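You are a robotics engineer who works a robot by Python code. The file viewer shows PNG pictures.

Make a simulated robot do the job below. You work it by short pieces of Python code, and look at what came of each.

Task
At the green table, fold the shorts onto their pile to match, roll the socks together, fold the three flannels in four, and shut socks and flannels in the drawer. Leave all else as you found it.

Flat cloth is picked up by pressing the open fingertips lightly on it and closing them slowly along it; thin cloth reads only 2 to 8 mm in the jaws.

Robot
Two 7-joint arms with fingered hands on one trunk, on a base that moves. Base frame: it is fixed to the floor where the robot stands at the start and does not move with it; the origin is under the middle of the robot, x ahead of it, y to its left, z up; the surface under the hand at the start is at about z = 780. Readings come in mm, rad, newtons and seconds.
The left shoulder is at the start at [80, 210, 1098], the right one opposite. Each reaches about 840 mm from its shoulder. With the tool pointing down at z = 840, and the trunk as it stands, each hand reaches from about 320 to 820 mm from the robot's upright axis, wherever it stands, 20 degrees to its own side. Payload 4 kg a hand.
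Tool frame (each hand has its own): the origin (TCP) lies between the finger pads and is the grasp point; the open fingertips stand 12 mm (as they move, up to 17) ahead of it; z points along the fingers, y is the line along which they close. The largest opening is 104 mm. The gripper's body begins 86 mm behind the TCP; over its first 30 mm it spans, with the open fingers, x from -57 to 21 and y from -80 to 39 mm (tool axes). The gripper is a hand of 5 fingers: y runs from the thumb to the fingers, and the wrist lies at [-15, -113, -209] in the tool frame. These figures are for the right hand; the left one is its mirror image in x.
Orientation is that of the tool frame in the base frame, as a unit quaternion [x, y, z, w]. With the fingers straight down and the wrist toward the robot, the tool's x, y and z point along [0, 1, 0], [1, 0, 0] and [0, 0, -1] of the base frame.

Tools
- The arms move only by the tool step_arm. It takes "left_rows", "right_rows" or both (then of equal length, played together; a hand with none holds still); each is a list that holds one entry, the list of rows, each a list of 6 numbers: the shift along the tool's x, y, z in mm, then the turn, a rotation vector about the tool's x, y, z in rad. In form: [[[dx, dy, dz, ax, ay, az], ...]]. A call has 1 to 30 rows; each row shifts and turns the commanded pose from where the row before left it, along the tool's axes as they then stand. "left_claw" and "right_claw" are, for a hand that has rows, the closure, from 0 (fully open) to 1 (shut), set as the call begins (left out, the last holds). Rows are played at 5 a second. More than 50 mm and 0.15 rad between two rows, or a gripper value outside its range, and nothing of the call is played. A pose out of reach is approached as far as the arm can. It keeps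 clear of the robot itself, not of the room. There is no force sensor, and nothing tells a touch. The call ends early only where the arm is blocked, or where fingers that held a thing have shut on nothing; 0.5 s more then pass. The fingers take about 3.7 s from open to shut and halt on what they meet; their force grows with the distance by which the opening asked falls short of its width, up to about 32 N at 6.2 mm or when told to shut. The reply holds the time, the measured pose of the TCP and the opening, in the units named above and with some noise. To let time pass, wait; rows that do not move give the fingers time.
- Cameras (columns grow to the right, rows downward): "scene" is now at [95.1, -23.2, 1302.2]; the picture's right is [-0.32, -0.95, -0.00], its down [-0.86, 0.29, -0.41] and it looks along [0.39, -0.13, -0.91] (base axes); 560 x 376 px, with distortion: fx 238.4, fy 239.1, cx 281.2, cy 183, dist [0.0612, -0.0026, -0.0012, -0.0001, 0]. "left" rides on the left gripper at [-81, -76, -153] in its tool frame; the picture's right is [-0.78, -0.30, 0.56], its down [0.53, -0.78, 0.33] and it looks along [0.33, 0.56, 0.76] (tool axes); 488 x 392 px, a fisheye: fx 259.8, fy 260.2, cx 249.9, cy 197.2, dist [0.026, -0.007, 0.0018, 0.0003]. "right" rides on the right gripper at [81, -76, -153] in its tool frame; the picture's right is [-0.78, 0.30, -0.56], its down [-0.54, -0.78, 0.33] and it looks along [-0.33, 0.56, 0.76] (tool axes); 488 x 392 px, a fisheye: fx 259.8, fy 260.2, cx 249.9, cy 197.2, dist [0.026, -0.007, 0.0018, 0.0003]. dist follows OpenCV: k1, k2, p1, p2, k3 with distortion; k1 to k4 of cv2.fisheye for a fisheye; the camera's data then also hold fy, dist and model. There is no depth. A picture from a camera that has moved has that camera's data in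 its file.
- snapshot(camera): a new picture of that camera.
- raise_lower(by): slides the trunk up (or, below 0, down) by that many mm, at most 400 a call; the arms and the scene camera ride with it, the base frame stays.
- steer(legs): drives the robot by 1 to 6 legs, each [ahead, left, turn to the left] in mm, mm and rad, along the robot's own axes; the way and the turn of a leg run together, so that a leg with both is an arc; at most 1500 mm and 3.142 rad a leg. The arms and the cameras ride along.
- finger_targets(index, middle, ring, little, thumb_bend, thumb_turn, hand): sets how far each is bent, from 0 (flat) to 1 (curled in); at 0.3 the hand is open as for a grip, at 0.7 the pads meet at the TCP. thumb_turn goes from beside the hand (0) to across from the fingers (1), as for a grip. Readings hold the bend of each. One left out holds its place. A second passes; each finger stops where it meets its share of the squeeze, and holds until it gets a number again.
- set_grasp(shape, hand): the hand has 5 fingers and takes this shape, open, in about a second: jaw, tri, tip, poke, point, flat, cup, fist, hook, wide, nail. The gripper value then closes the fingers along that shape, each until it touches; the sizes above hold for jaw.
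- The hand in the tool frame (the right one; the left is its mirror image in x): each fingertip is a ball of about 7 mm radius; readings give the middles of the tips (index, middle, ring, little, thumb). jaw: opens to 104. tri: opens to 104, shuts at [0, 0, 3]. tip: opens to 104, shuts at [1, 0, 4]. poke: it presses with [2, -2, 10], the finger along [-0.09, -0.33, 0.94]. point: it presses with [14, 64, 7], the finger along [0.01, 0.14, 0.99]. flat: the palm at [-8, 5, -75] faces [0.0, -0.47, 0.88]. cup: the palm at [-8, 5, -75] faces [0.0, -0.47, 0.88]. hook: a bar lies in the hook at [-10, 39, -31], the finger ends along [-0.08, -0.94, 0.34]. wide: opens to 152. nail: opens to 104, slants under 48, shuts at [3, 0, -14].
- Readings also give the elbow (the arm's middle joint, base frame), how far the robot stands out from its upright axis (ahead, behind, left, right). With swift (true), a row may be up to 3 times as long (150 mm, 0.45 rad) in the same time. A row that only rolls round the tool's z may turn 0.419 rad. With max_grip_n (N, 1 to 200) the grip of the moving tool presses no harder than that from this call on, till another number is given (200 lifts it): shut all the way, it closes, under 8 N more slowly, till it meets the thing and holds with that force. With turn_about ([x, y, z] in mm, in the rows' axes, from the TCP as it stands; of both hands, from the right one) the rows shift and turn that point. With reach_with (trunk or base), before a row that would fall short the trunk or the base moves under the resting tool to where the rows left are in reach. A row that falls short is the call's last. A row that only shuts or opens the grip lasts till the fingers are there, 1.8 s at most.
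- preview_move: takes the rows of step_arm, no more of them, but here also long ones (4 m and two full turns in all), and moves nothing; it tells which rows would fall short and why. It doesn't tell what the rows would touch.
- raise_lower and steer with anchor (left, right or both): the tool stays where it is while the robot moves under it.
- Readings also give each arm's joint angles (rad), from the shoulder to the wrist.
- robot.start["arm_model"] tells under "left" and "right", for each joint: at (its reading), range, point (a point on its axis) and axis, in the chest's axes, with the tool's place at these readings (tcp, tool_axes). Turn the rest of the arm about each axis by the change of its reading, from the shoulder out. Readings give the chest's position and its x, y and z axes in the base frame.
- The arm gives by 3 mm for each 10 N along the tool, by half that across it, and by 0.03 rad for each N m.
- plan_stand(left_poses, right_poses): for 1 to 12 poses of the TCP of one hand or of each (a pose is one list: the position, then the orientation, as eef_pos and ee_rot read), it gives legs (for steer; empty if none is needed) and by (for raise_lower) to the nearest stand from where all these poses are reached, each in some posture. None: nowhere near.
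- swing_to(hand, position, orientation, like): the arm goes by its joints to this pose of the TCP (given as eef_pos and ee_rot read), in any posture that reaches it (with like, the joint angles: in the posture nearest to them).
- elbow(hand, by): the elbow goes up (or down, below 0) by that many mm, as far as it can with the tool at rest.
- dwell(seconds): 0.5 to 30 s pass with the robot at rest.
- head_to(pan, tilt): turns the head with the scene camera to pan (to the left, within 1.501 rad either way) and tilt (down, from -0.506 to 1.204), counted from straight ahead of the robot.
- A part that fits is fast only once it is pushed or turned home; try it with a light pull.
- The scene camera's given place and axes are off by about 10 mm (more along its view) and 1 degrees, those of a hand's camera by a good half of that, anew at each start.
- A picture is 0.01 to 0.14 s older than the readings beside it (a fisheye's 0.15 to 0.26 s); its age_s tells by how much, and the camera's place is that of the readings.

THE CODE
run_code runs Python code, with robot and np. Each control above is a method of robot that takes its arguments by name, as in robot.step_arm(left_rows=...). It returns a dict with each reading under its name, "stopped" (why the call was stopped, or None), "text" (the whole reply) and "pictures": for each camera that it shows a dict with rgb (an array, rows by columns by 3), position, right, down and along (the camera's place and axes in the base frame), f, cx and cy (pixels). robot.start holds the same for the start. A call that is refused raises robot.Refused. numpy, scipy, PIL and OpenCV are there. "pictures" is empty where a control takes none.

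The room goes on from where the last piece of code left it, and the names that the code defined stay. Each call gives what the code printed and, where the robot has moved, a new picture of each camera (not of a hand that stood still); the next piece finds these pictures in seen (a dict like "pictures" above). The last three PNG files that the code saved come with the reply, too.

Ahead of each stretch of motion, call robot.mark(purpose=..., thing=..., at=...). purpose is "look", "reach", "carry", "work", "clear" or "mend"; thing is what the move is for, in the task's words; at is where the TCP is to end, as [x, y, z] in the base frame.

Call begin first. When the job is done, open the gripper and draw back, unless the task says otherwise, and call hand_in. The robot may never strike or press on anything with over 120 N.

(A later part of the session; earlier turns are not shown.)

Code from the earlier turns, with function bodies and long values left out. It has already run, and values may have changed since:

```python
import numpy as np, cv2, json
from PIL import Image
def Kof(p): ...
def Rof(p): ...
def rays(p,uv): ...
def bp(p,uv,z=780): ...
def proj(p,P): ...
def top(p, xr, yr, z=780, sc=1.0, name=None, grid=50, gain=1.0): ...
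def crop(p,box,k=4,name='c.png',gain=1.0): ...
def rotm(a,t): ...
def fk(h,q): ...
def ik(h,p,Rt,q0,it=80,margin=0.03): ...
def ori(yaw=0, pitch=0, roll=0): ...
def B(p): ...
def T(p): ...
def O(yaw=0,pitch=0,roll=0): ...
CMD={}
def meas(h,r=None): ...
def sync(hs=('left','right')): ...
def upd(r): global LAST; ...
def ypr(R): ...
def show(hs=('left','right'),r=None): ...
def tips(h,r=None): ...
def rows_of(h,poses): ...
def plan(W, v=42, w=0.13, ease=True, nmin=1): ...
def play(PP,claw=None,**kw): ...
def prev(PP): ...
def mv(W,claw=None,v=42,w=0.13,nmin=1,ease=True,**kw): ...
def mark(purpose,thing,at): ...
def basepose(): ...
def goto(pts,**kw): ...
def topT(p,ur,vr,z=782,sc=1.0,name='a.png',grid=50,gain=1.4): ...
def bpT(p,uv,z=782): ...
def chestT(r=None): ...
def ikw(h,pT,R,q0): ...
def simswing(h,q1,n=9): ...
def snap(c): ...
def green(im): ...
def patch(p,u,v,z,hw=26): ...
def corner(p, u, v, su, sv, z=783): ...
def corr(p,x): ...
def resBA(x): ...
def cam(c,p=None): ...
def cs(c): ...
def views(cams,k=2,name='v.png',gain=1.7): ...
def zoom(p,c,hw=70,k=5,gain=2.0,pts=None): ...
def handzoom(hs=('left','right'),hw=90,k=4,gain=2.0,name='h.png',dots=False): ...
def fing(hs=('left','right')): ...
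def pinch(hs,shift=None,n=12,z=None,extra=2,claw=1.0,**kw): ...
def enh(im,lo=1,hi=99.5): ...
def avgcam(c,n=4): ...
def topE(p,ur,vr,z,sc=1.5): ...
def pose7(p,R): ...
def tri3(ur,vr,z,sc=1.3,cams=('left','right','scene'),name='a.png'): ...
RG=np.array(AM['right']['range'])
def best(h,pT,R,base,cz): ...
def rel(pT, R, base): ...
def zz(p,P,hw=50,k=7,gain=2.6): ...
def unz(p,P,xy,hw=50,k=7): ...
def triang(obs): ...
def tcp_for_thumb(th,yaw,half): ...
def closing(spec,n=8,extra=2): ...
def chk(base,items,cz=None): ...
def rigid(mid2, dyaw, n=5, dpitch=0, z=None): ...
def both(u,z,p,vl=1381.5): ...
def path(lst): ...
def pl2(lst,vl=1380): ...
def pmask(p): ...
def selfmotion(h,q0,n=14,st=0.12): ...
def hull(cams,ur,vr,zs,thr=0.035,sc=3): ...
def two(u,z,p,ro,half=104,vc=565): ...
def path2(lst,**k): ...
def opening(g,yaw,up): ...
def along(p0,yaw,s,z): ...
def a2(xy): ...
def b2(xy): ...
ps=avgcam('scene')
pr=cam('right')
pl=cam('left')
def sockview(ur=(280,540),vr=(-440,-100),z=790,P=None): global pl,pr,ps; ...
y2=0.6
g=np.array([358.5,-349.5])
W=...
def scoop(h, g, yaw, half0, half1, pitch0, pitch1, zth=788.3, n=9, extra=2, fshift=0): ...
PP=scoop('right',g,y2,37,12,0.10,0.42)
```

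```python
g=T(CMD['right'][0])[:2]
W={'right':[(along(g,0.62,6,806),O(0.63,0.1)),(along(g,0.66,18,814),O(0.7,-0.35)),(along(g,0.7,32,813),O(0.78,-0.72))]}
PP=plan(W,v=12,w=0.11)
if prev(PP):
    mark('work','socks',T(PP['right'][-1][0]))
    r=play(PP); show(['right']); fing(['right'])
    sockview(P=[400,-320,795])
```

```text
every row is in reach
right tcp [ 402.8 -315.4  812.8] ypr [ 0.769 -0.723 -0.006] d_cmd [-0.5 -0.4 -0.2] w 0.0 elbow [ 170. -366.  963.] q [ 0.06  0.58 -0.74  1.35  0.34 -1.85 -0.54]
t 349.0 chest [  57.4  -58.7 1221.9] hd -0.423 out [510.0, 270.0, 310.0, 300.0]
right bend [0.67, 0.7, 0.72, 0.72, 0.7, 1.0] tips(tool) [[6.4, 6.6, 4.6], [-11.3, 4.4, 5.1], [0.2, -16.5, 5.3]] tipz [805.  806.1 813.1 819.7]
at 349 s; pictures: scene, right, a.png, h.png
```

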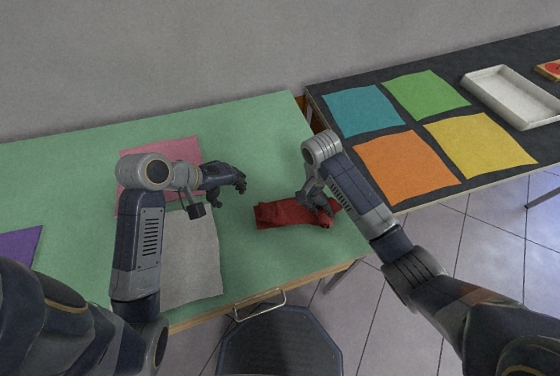

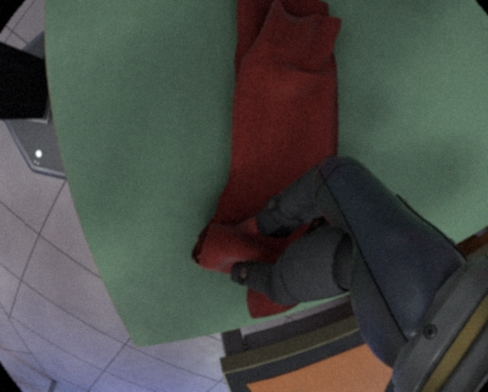

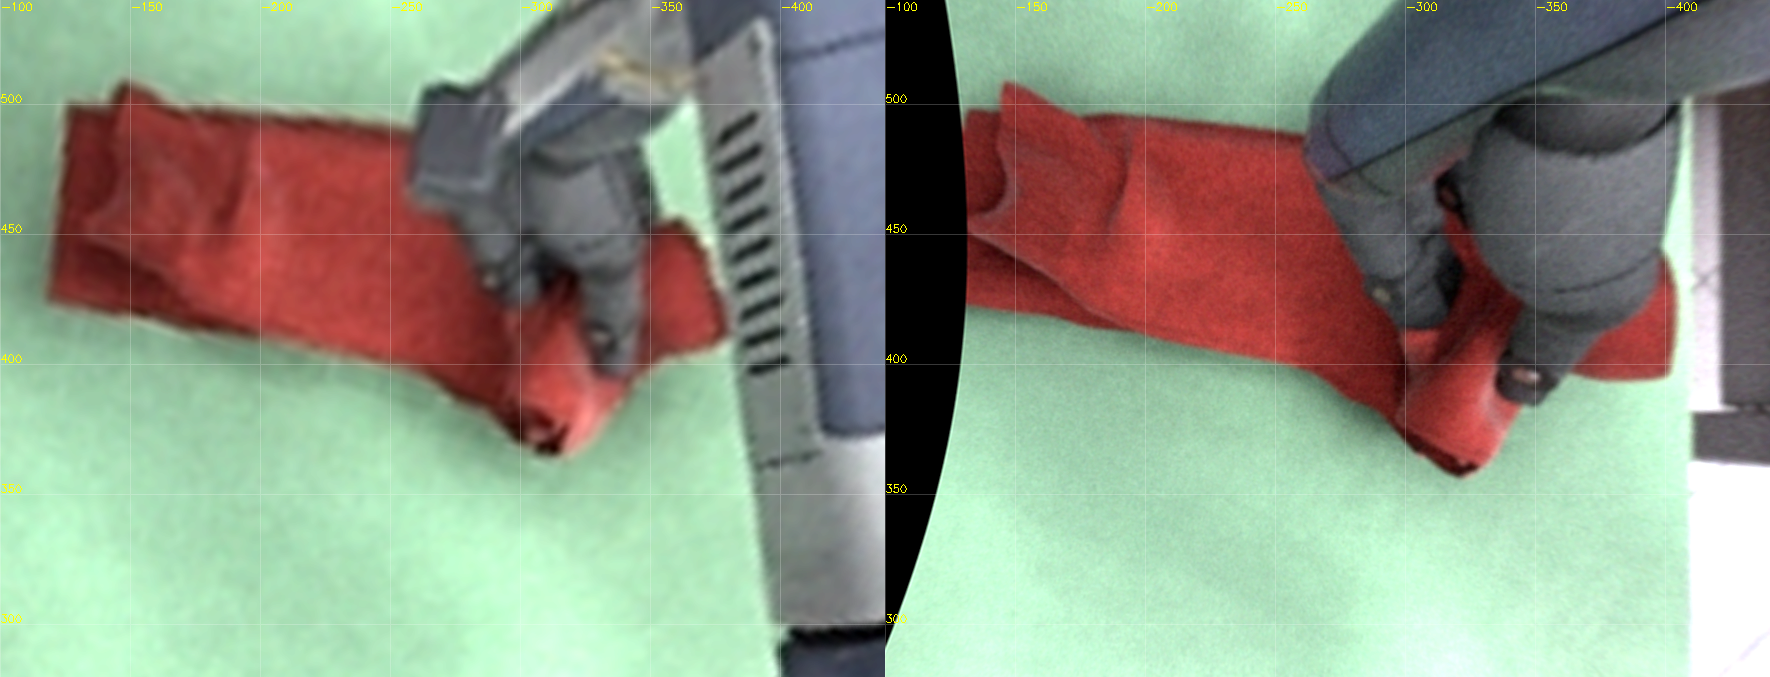

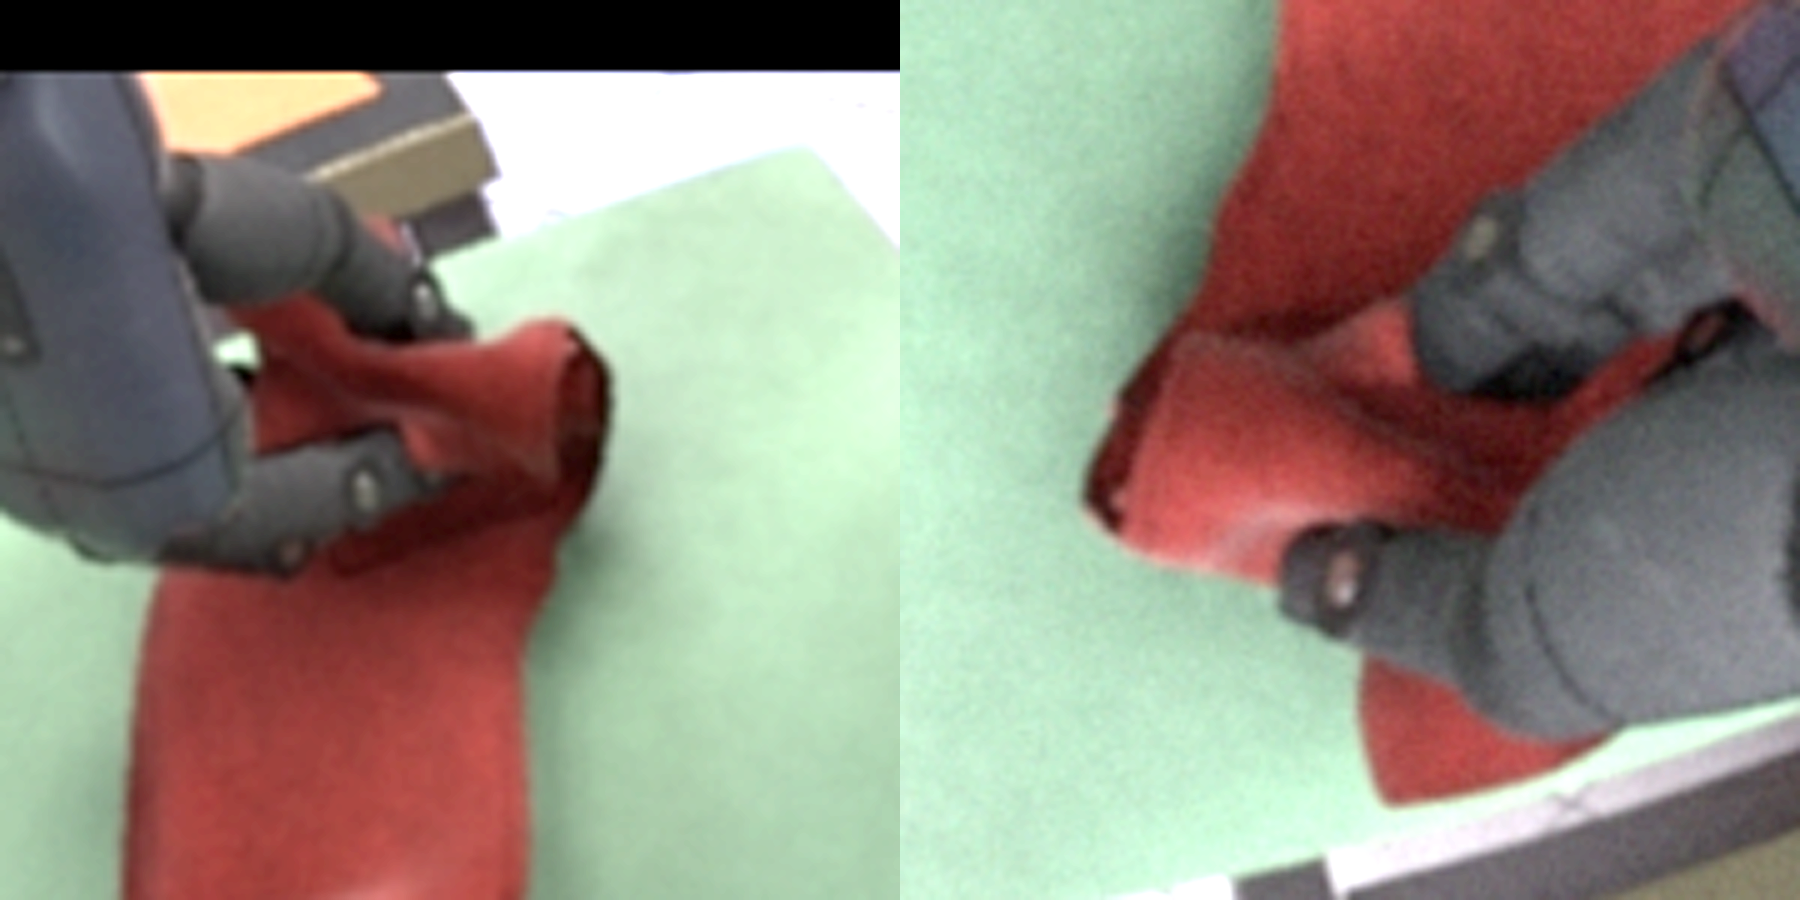

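```python
def thumbpath(h,pts,half0,half1,rate=2.8,lag=0):
    # pts: list of (thumb xyz (table), yaw, pitch), one per row
    PP=[]
    for i,(th,yaw,pt) in enumerate(pts):
        hf=min(half1,half0+rate*max(0,i+1-lag)) if half1>=half0 else max(half1,half0-rate*max(0,i+1-lag))
        R=O(yaw,pt); PP.append((B(th)-R@np.array([0,-hf,2.8]),R))
    return {h:PP}
th0=tips('right')[4]; print(th0)
n=13; pts=[]
for i in range(n):
    s=(i+1)/n; e=s*s*(3-2*s)*0.5+0.5*s
    yaw=0.78+0.15*e
    pts.append((np.array(along(th0,0.78+0.07*e,44*e,np.interp(e,[0,0.45,1],[820,817,806]))),yaw,np.interp(e,[0,0.3,1],[-0.72,-0.55,-0.02])))
PP=thumbpath('right',pts,15,25,rate=2.0)
for p,R in PP['right']: print(np.round(T(p)),np.round(T(p+R@[0,25,4])))
if prev(PP):
    mark('work','socks',T(PP['right'][-1][0]))
    r=play(PP,{'right':0.66}); show(['right']); fing(['right'])
    sockview(P=[420,-300,795])
```

```text
[ 391.26521438 -326.33254813  819.74337565]
[ 403. -314.  811.] [ 415. -303.  792.]
[ 406. -311.  810.] [ 418. -299.  791.]
[ 410. -307.  809.] [ 422. -294.  791.]
[ 414. -303.  808.] [ 427. -289.  791.]
[ 418. -298.  808.] [ 431. -283.  792.]
[ 421. -294.  809.] [ 435. -278.  795.]
[ 424. -290.  809.] [ 438. -274.  796.]
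[ 426. -287.  809.] [ 441. -269.  798.]
[ 429. -283.  809.] [ 444. -265.  799.]
[ 431. -280.  808.] [ 446. -261.  801.]
[ 433. -277.  808.] [ 448. -258.  802.]
[ 434. -275.  808.] [ 449. -255.  803.]
[ 435. -273.  808.] [ 450. -253.  804.]
every row is in reach
right tcp [ 434.9 -274.2  808.2] ypr [ 0.927 -0.019 -0.005] d_cmd [-0.4 -1.  -0.1] w 35.6 elbow [  93. -340.  932.] q [ 0.28  0.31 -0.57  1.54  0.7  -1.47 -1.01]
t 352.1 chest [  57.1  -58.7 1221.9] hd -0.423 out [500.0, 270.0, 310.0, 300.0]
right bend [0.57, 0.56, 0.56, 0.57, 0.56, 1.0] tips(tool) [[6.3, 23.8, 3.9], [-11.0, 24.6, 4.6], [0.1, -25.5, 2.6]] tipz [803.8 803.2 808.3 806.1]
at 352 s; pictures: scene, right, a.png, h.png
```

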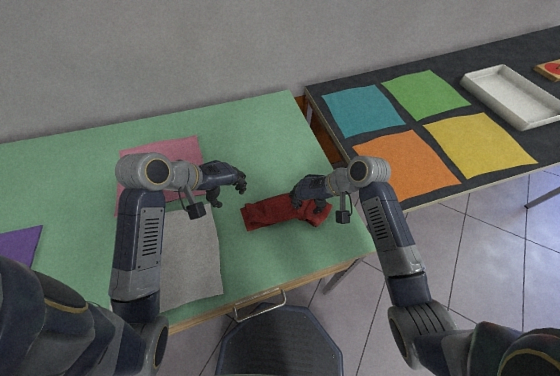

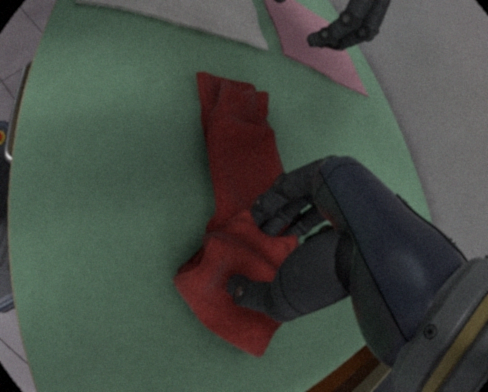

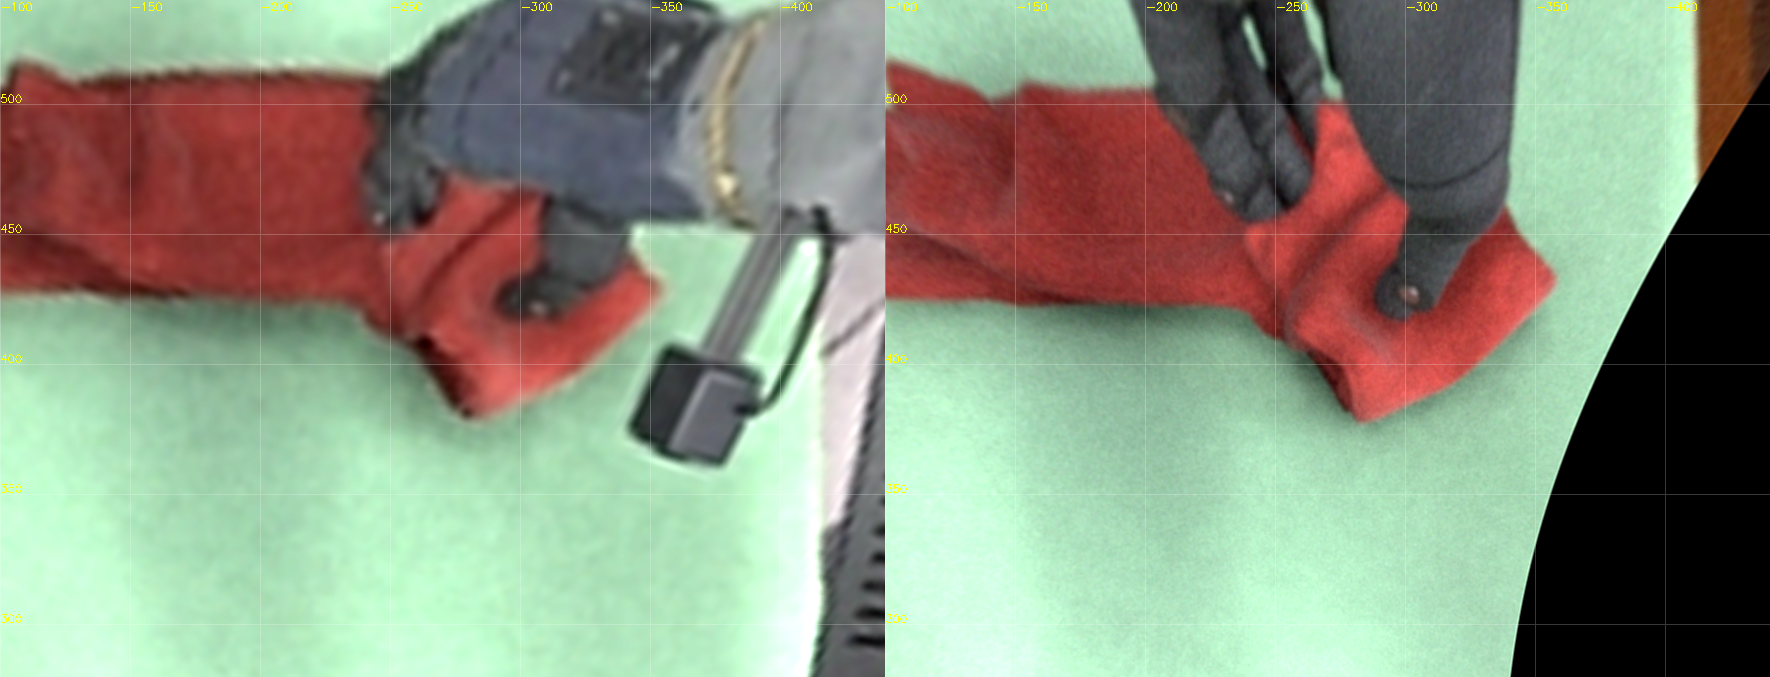

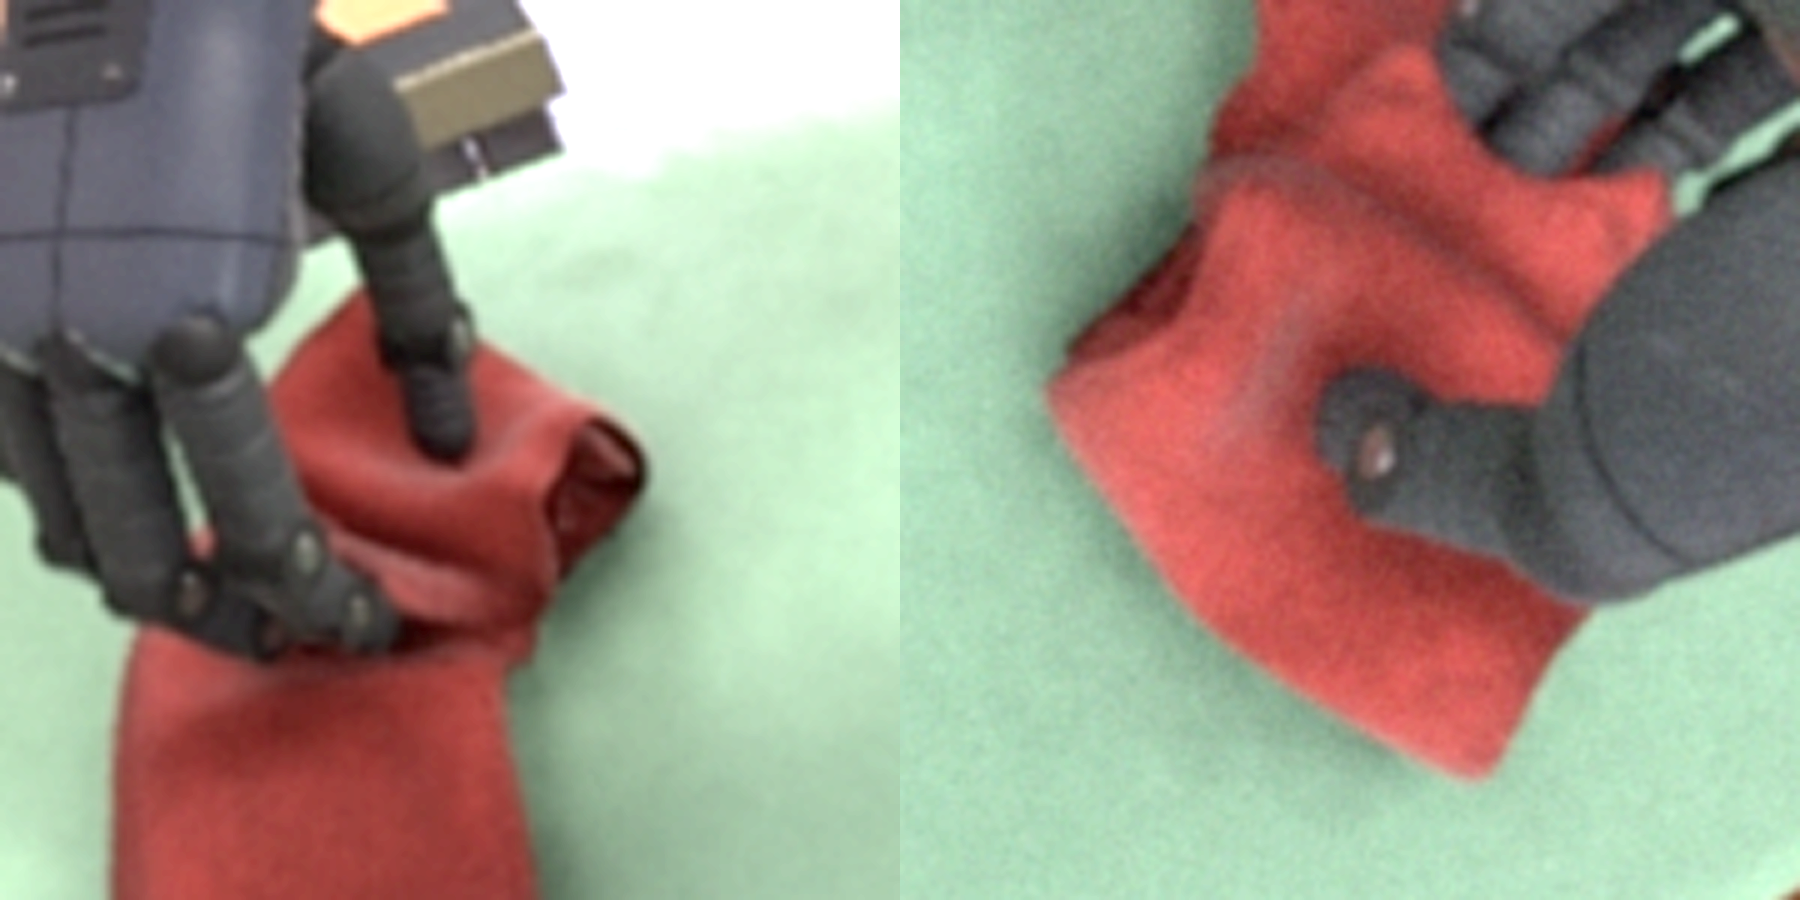

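```python
print(np.round(RG,2).T, basepose())
def flatpose(h,contact,yaw,s,pitch=0.49):
    # s: distance along the fingers from the palm point; contact = top of roll
    R=O(yaw,pitch); x=-8 if h=='right' else 8
    loc=np.array([x,5,-75])+s*np.array([0,0.88,0.47])
    return T(B(contact)-R@loc),R
b0=basepose()
items=[('right',[425,-295,798],O(0.75,0.6)),('right',[455,-265,815],O(1.2,-0.3)),('right',[465,-245,812],O(1.5,-0.7))]
for v,s in [(-250,105),(-170,25),(-90,-30)]:
    p,R=flatpose('right',[468,v,815],1.55,s); items.append(('right',np.round(p),R))
for v,s in [(-250,-20),(-170,40),(-90,110)]:
    p,R=flatpose('left',[468,v,815],-1.59,s); items.append(('left',np.round(p),R))
chk(b0,items)
```

```text
[[-1.87 -1.15 -2.57  0.03 -2.86 -2.01 -3.  ]
 [ 1.87  2.16  2.57  2.57  2.86  2.01  3.  ]] (np.float64(57.145212637402466), np.float64(-58.69680291656486), np.float64(-0.4227402282021117))
(np.float64(57.145212637402466), np.float64(-58.69680291656486), np.float64(-0.4227402282021117))
   right [425, -295, 798] (0.51, 273, [1.36, 0.59, -1.87, 1.42, 2.0, -0.76, -1.66], [-12.0, -446.0, 978.0])
   right [455, -265, 815] (0.69, 307, [0.38, 0.91, -1.39, 1.34, 1.13, -1.31, -0.76], [192.0, -464.0, 1037.0])
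   right [465, -245, 812] (0.53, 305, [0.01, 1.07, -1.49, 1.15, 1.04, -1.47, -0.77], [272.0, -410.0, 1076.0])
   right [ 458. -324.  747.] (0.04, 308, [0.13, 0.98, -2.27, 0.08, 0.04, 1.64, 0.81], [253.0, -429.0, 1067.0])
   right [ 460. -164.  746.] (0.61, 252, [0.15, 0.73, -1.15, 0.65, 1.96, -1.3, -1.94], [196.0, -401.0, 993.0])
   right [461. -29. 746.] (0.64, 222, [-0.16, 0.7, -1.09, 0.67, 1.98, -1.04, -1.83], [218.0, -346.0, 987.0])
   left [ 459. -301.  746.] (1.13, 213, [0.65, 0.42, -1.37, 1.16, 1.64, -0.57, -1.43], [326.0, 147.0, 946.0])
   left [ 460. -161.  746.] (0.48, 266, [1.39, 0.6, -2.0, 1.37, 1.96, -0.68, -1.68], [300.0, 257.0, 978.0])
   left [462. -11. 747.] (0.26, 338, [1.61, 0.95, -2.26, 1.35, 2.52, -0.84, -2.11], [296.0, 341.0, 1058.0])
at 352 s; pictures: none, as the robot has not moved
```

```python
y3=0.74; g=np.array([420.5,-298.5])
W={'right':[([437,-272,822],O(0.88,0.03)),([428,-287,832],O(0.78,0.08)),([*(g-[1,1]),821],O(y3,0.12)),([*g,796.8],O(y3,0.16))]}
PP=plan(W,v=13,w=0.08)
if prev(PP):
    mark('reach','socks',[*g,797])
    r=play(PP,{'right':0.44}); show(['right']); fing(['right'])
    sockview(ur=(320,560),vr=(-400,-60),P=[420,-300,795])
```

```text
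every row is in reach
right tcp [ 419.7 -299.3  797.4] ypr [ 0.739  0.158 -0.003] d_cmd [-0.8 -0.8  0.6] w 58.5 elbow [  48. -302.  922.] q [ 0.42  0.12 -0.46  1.62  0.77 -1.36 -1.14]
t 354.1 chest [  56.7  -58.5 1222. ] hd -0.423 out [500.0, 270.0, 310.0, 300.0]
right bend [0.47, 0.48, 0.48, 0.48, 0.48, 1.0] tips(tool) [[6.1, 35.8, 4.5], [-10.8, 35.6, 4.6], [-0.7, -36.6, 2.7]] tipz [798.6 798.5 803.5 789. ]
at 354 s; pictures: scene, right, a.png, h.png
```

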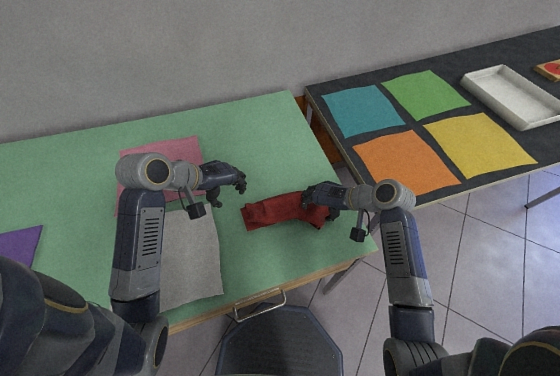

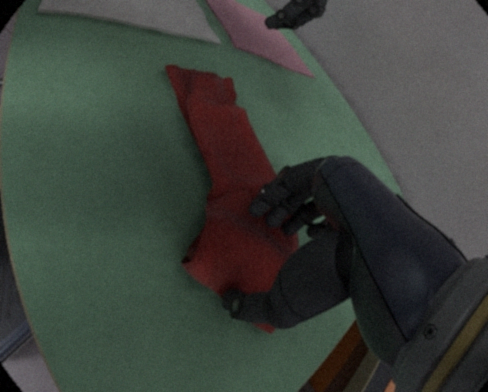

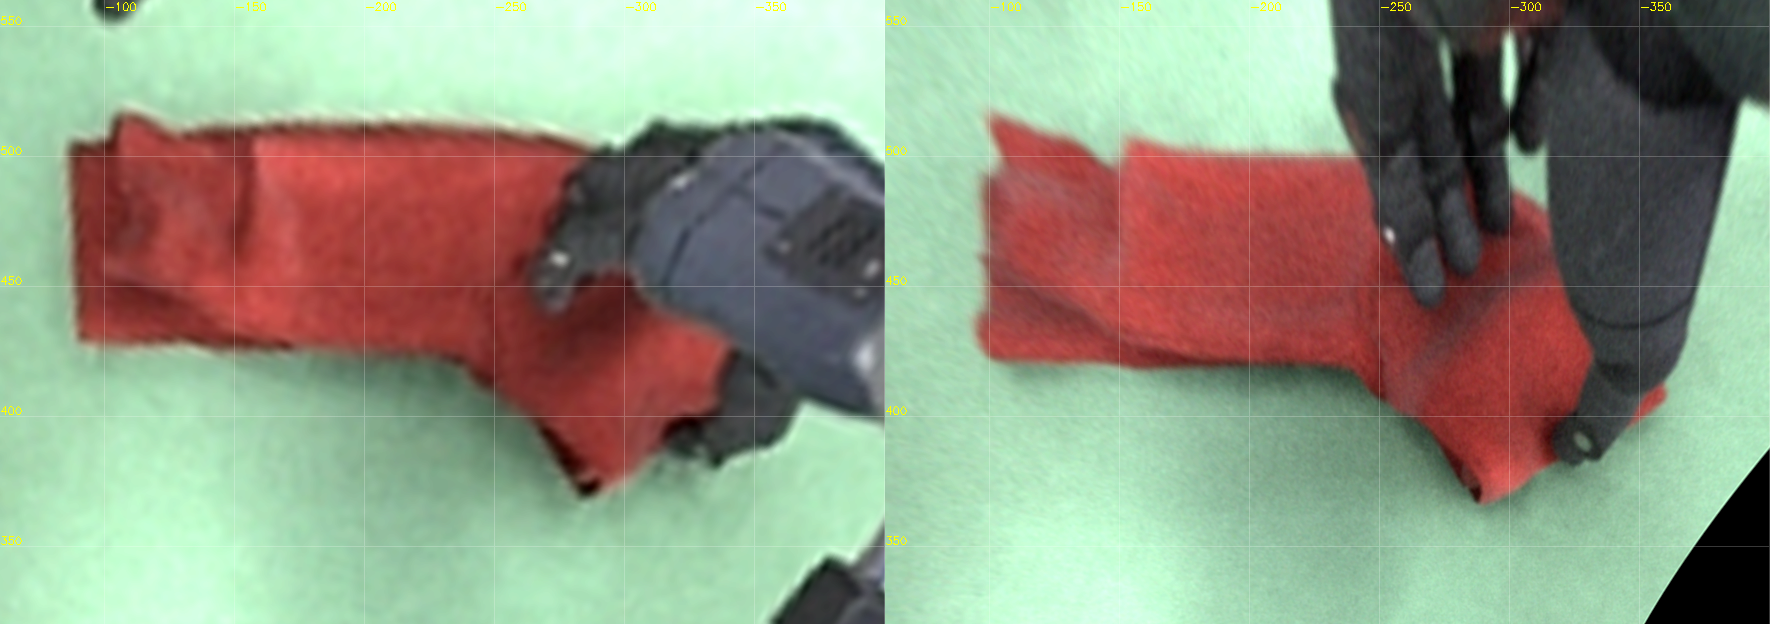

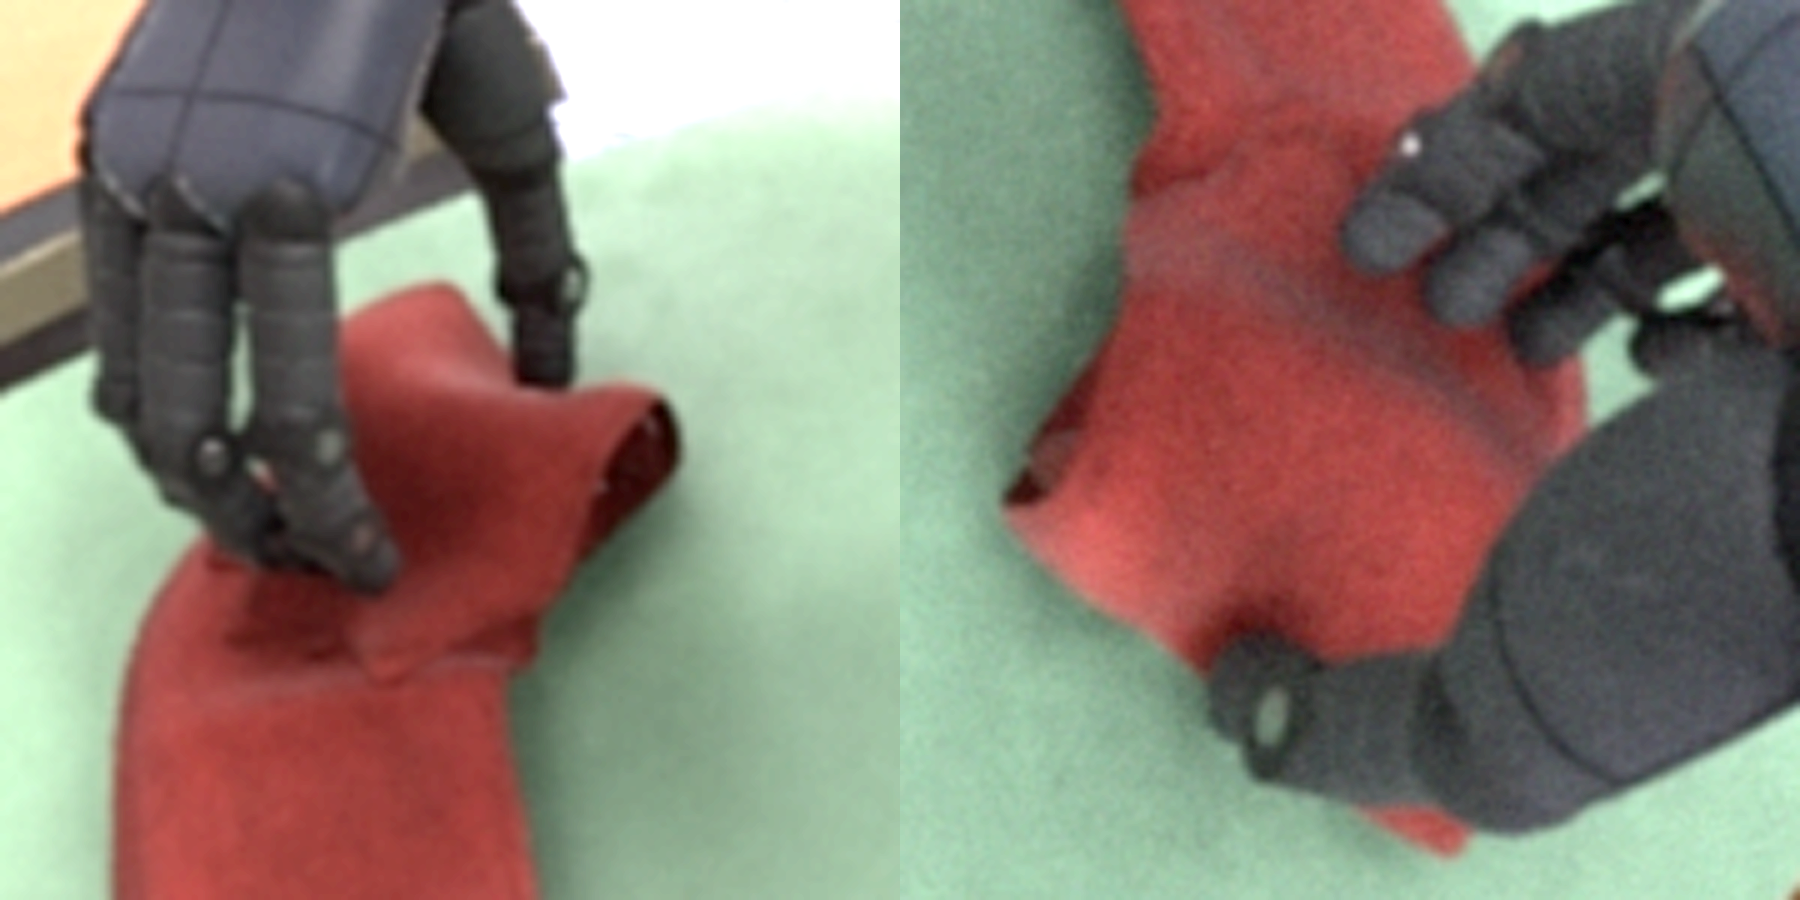

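```python
g=T(CMD['right'][0])[:2]
PP=scoop('right',g,y3,36,11,0.13,0.40,zth=788.8,fshift=-21)
if prev(PP):
    mark('work','socks',T(PP['right'][-1][0]))
    r=play(PP,{'right':0.95}); show(['right']); fing(['right'])
    sockview(ur=(320,560),vr=(-400,-60),P=[420,-300,795])
```

```text
every row is in reach
right tcp [ 422.7 -296.9  796.9] ypr [ 0.739  0.398 -0.006] d_cmd [-0.4 -0.7  1.2] w 4.7 elbow [  33. -284.  922.] q [ 0.48  0.05 -0.39  1.54  1.04 -1.31 -1.4 ]
t 356.7 chest [  56.6  -58.3 1222. ] hd -0.423 out [490.0, 270.0, 310.0, 300.0]
right bend [0.66, 0.67, 0.71, 0.71, 0.66, 1.0] tips(tool) [[5.3, 11.7, 5.8], [-12.2, 10.8, 5.0], [0.0, -13.3, 3.1]] tipz [796.1 796.5 797.7 788.9]
at 357 s; pictures: scene, right, a.png, h.png
```

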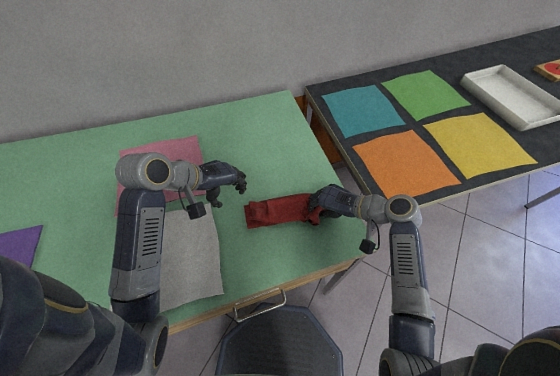

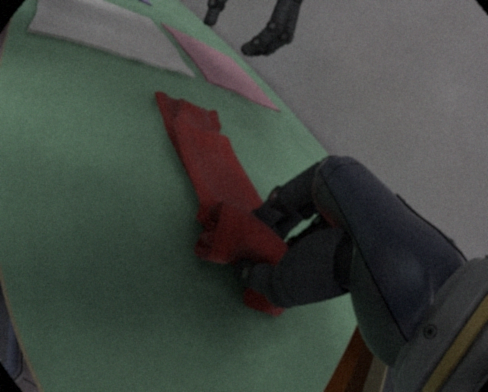

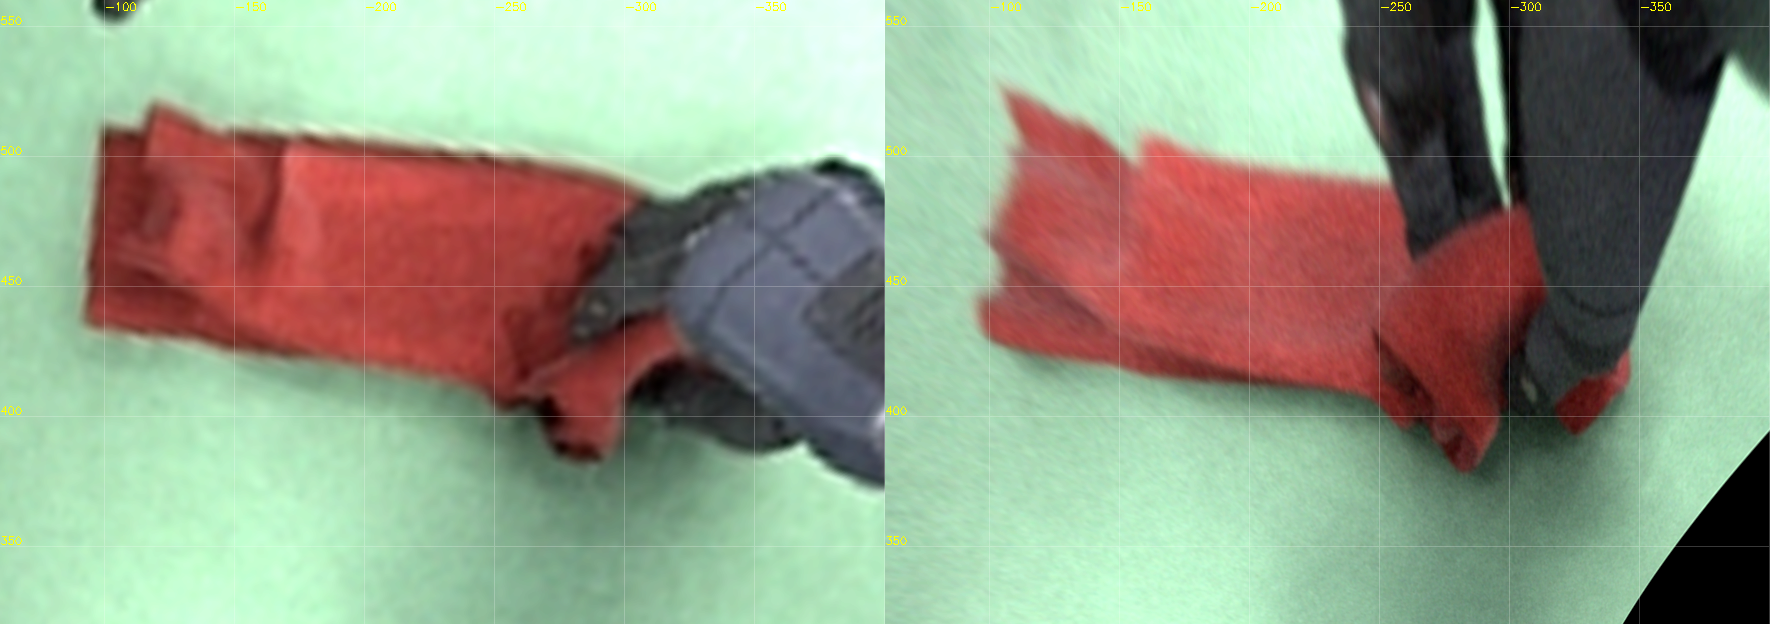

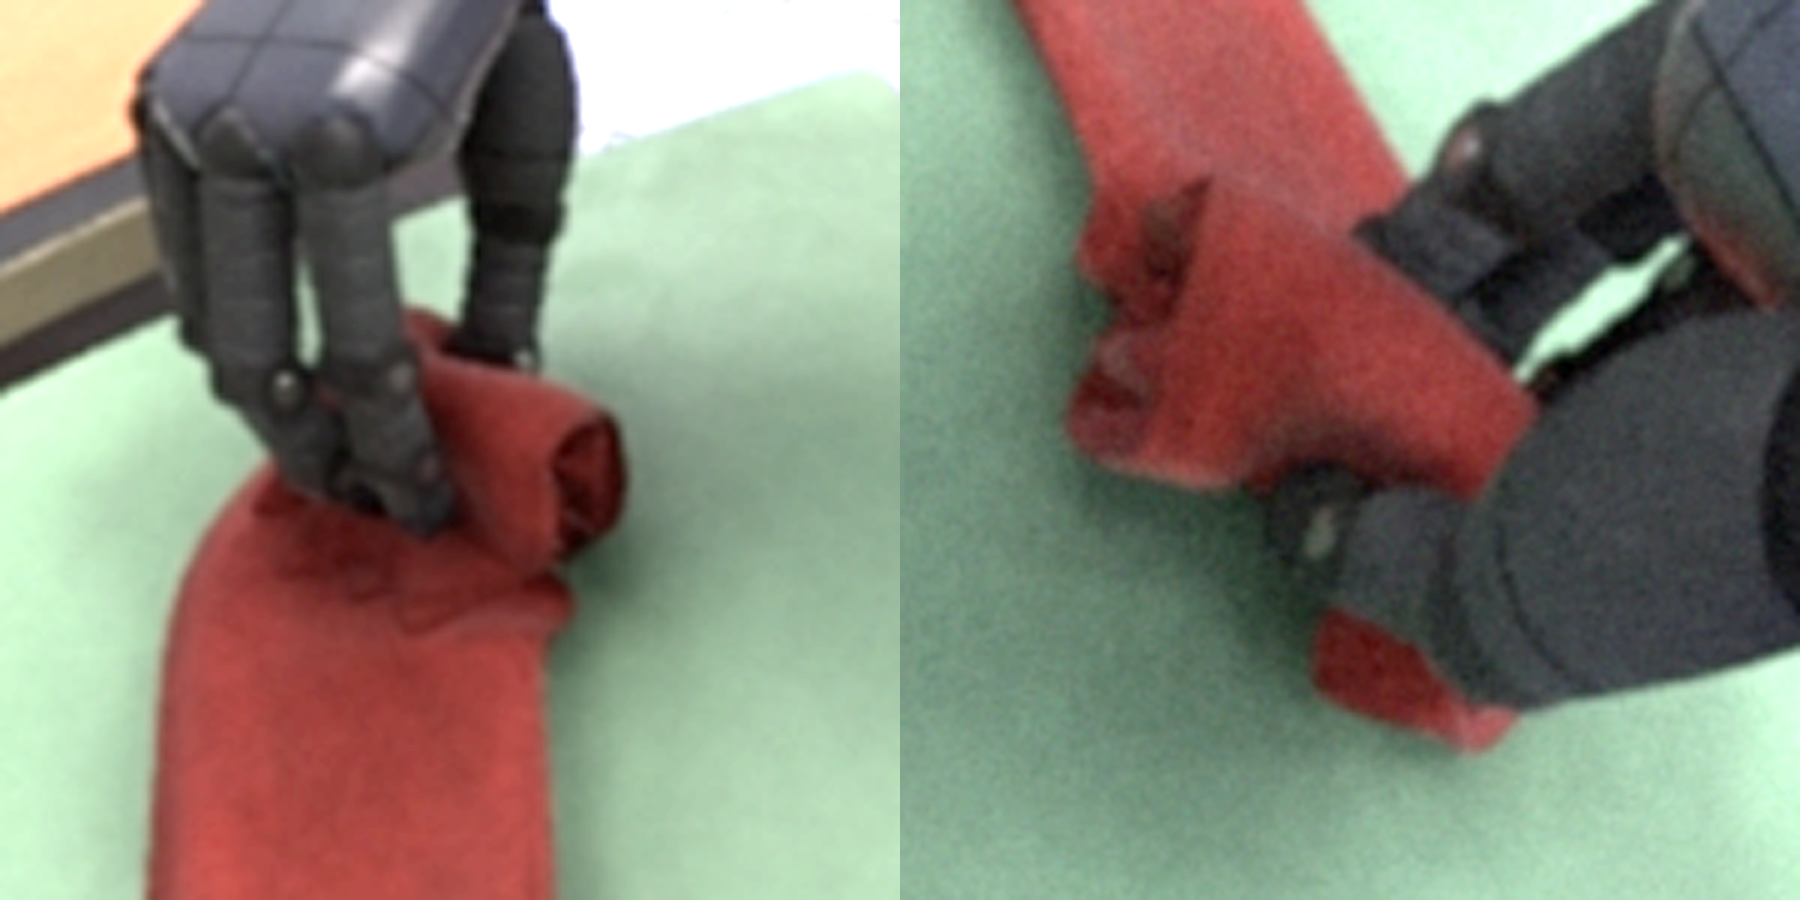

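```python
W={'right':[([425,-294,814],O(0.82,0.15)),([434,-276,833],O(1.08,-0.25)),([445,-246,831],O(1.33,-0.62)),([449,-230,818],O(1.42,-0.8))]}
PP=plan(W,v=15,w=0.12)
if prev(PP):
    mark('work','socks',T(PP['right'][-1][0]))
    r=play(PP); show(['right']); fing(['right'])
    sockview(ur=(340,580),vr=(-380,-40),P=[450,-240,800])
```

```text
every row is in reach
right tcp [ 449.2 -229.9  818.3] ypr [ 1.413 -0.802 -0.007] d_cmd [0.2 0.1 0.3] w 1.0 elbow [ 233. -339.  997.] q [-0.22  0.77 -0.9   1.16  0.46 -1.78 -0.83]
t 359.9 chest [  57.6  -58.4 1221.9] hd -0.423 out [480.0, 270.0, 310.0, 290.0]
right bend [0.66, 0.69, 0.71, 0.72, 0.69, 1.0] tips(tool) [[6.7, 9.1, 4.9], [-10.5, 8.0, 4.3], [0.9, -15.5, 3.6]] tipz [808.3 809.6 817.1 826.9]
at 360 s; pictures: scene, right, a.png, h.png
```

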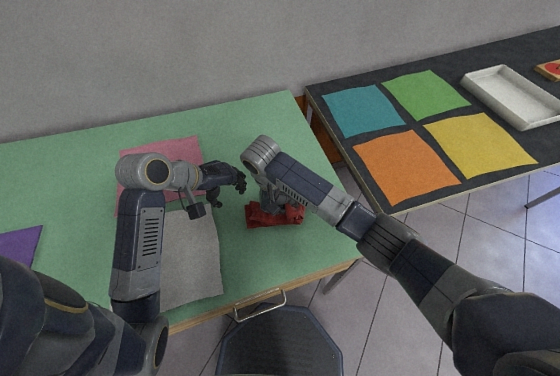

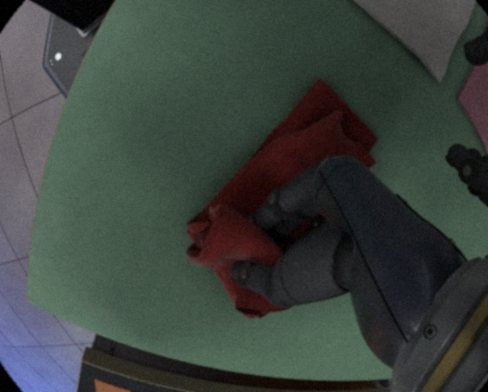

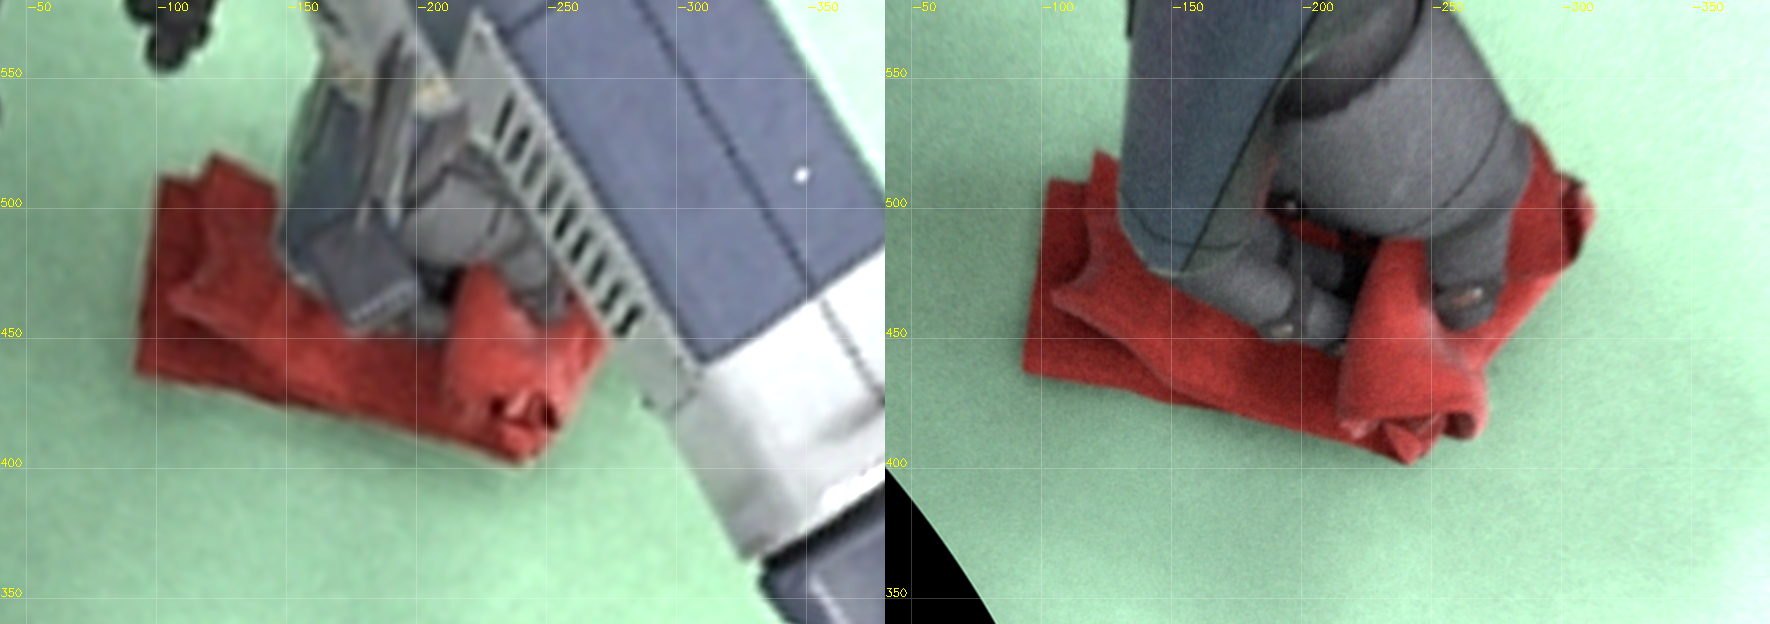

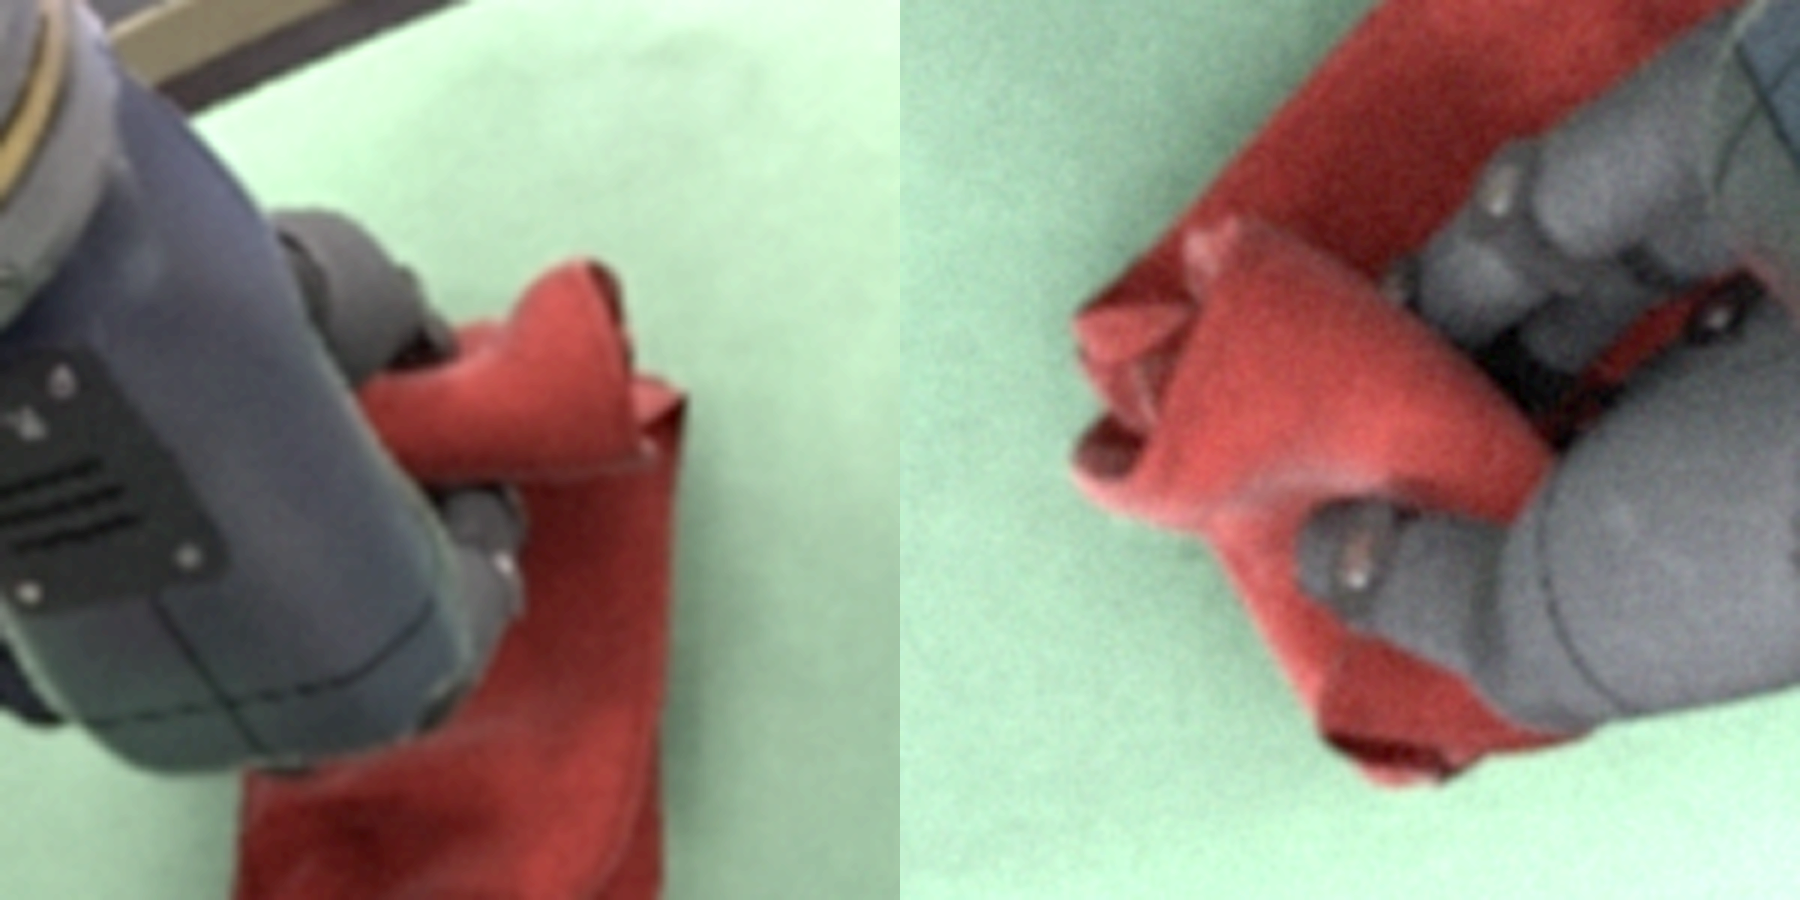

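```python
th0=tips('right')[4]
n=13; pts=[]
for i in range(n):
    s=(i+1)/n; e=s*s*(3-2*s)*0.5+0.5*s
    pts.append((np.array(along(th0,1.40,40*e,np.interp(e,[0,0.25,0.55,1],[827,827,821,811]))),1.42,np.interp(e,[0,0.25,0.55,1],[-0.8,-0.66,-0.40,-0.12])))
PP=thumbpath('right',pts,14,25,rate=2.0,lag=1)
print([int(T(p+R@[0,min(25,14+2*i),4])[2]) for i,(p,R) in enumerate(PP['right'])])
if prev(PP):
    mark('work','socks',T(PP['right'][-1][0]))
    r=play(PP,{'right':0.66}); show(['right']); fing(['right'])
    sockview(ur=(340,580),vr=(-380,-40),P=[455,-215,800])
```

```text
[806, 804, 802, 801, 800, 799, 800, 801, 801, 802, 802, 803, 803]
every row is in reach
right tcp [ 456.7 -178.8  809.9] ypr [ 1.418e+00 -1.250e-01 -1.000e-03] d_cmd [-0.1 -0.1 -0.9] w 35.4 elbow [ 176. -349.  961.] q [-0.04  0.57 -0.66  1.29  0.82 -1.52 -1.12]
t 362.8 chest [  57.4  -58.6 1221.9] hd -0.423 out [510.0, 270.0, 310.0, 280.0]
right bend [0.56, 0.56, 0.56, 0.57, 0.57, 1.0] tips(tool) [[6.4, 25.2, 3.9], [-11.4, 25.0, 3.4], [0.5, -26.3, 3.0]] tipz [802.9 803.4 806.7 810.2]
at 363 s; pictures: scene, right, a.png, h.png
```

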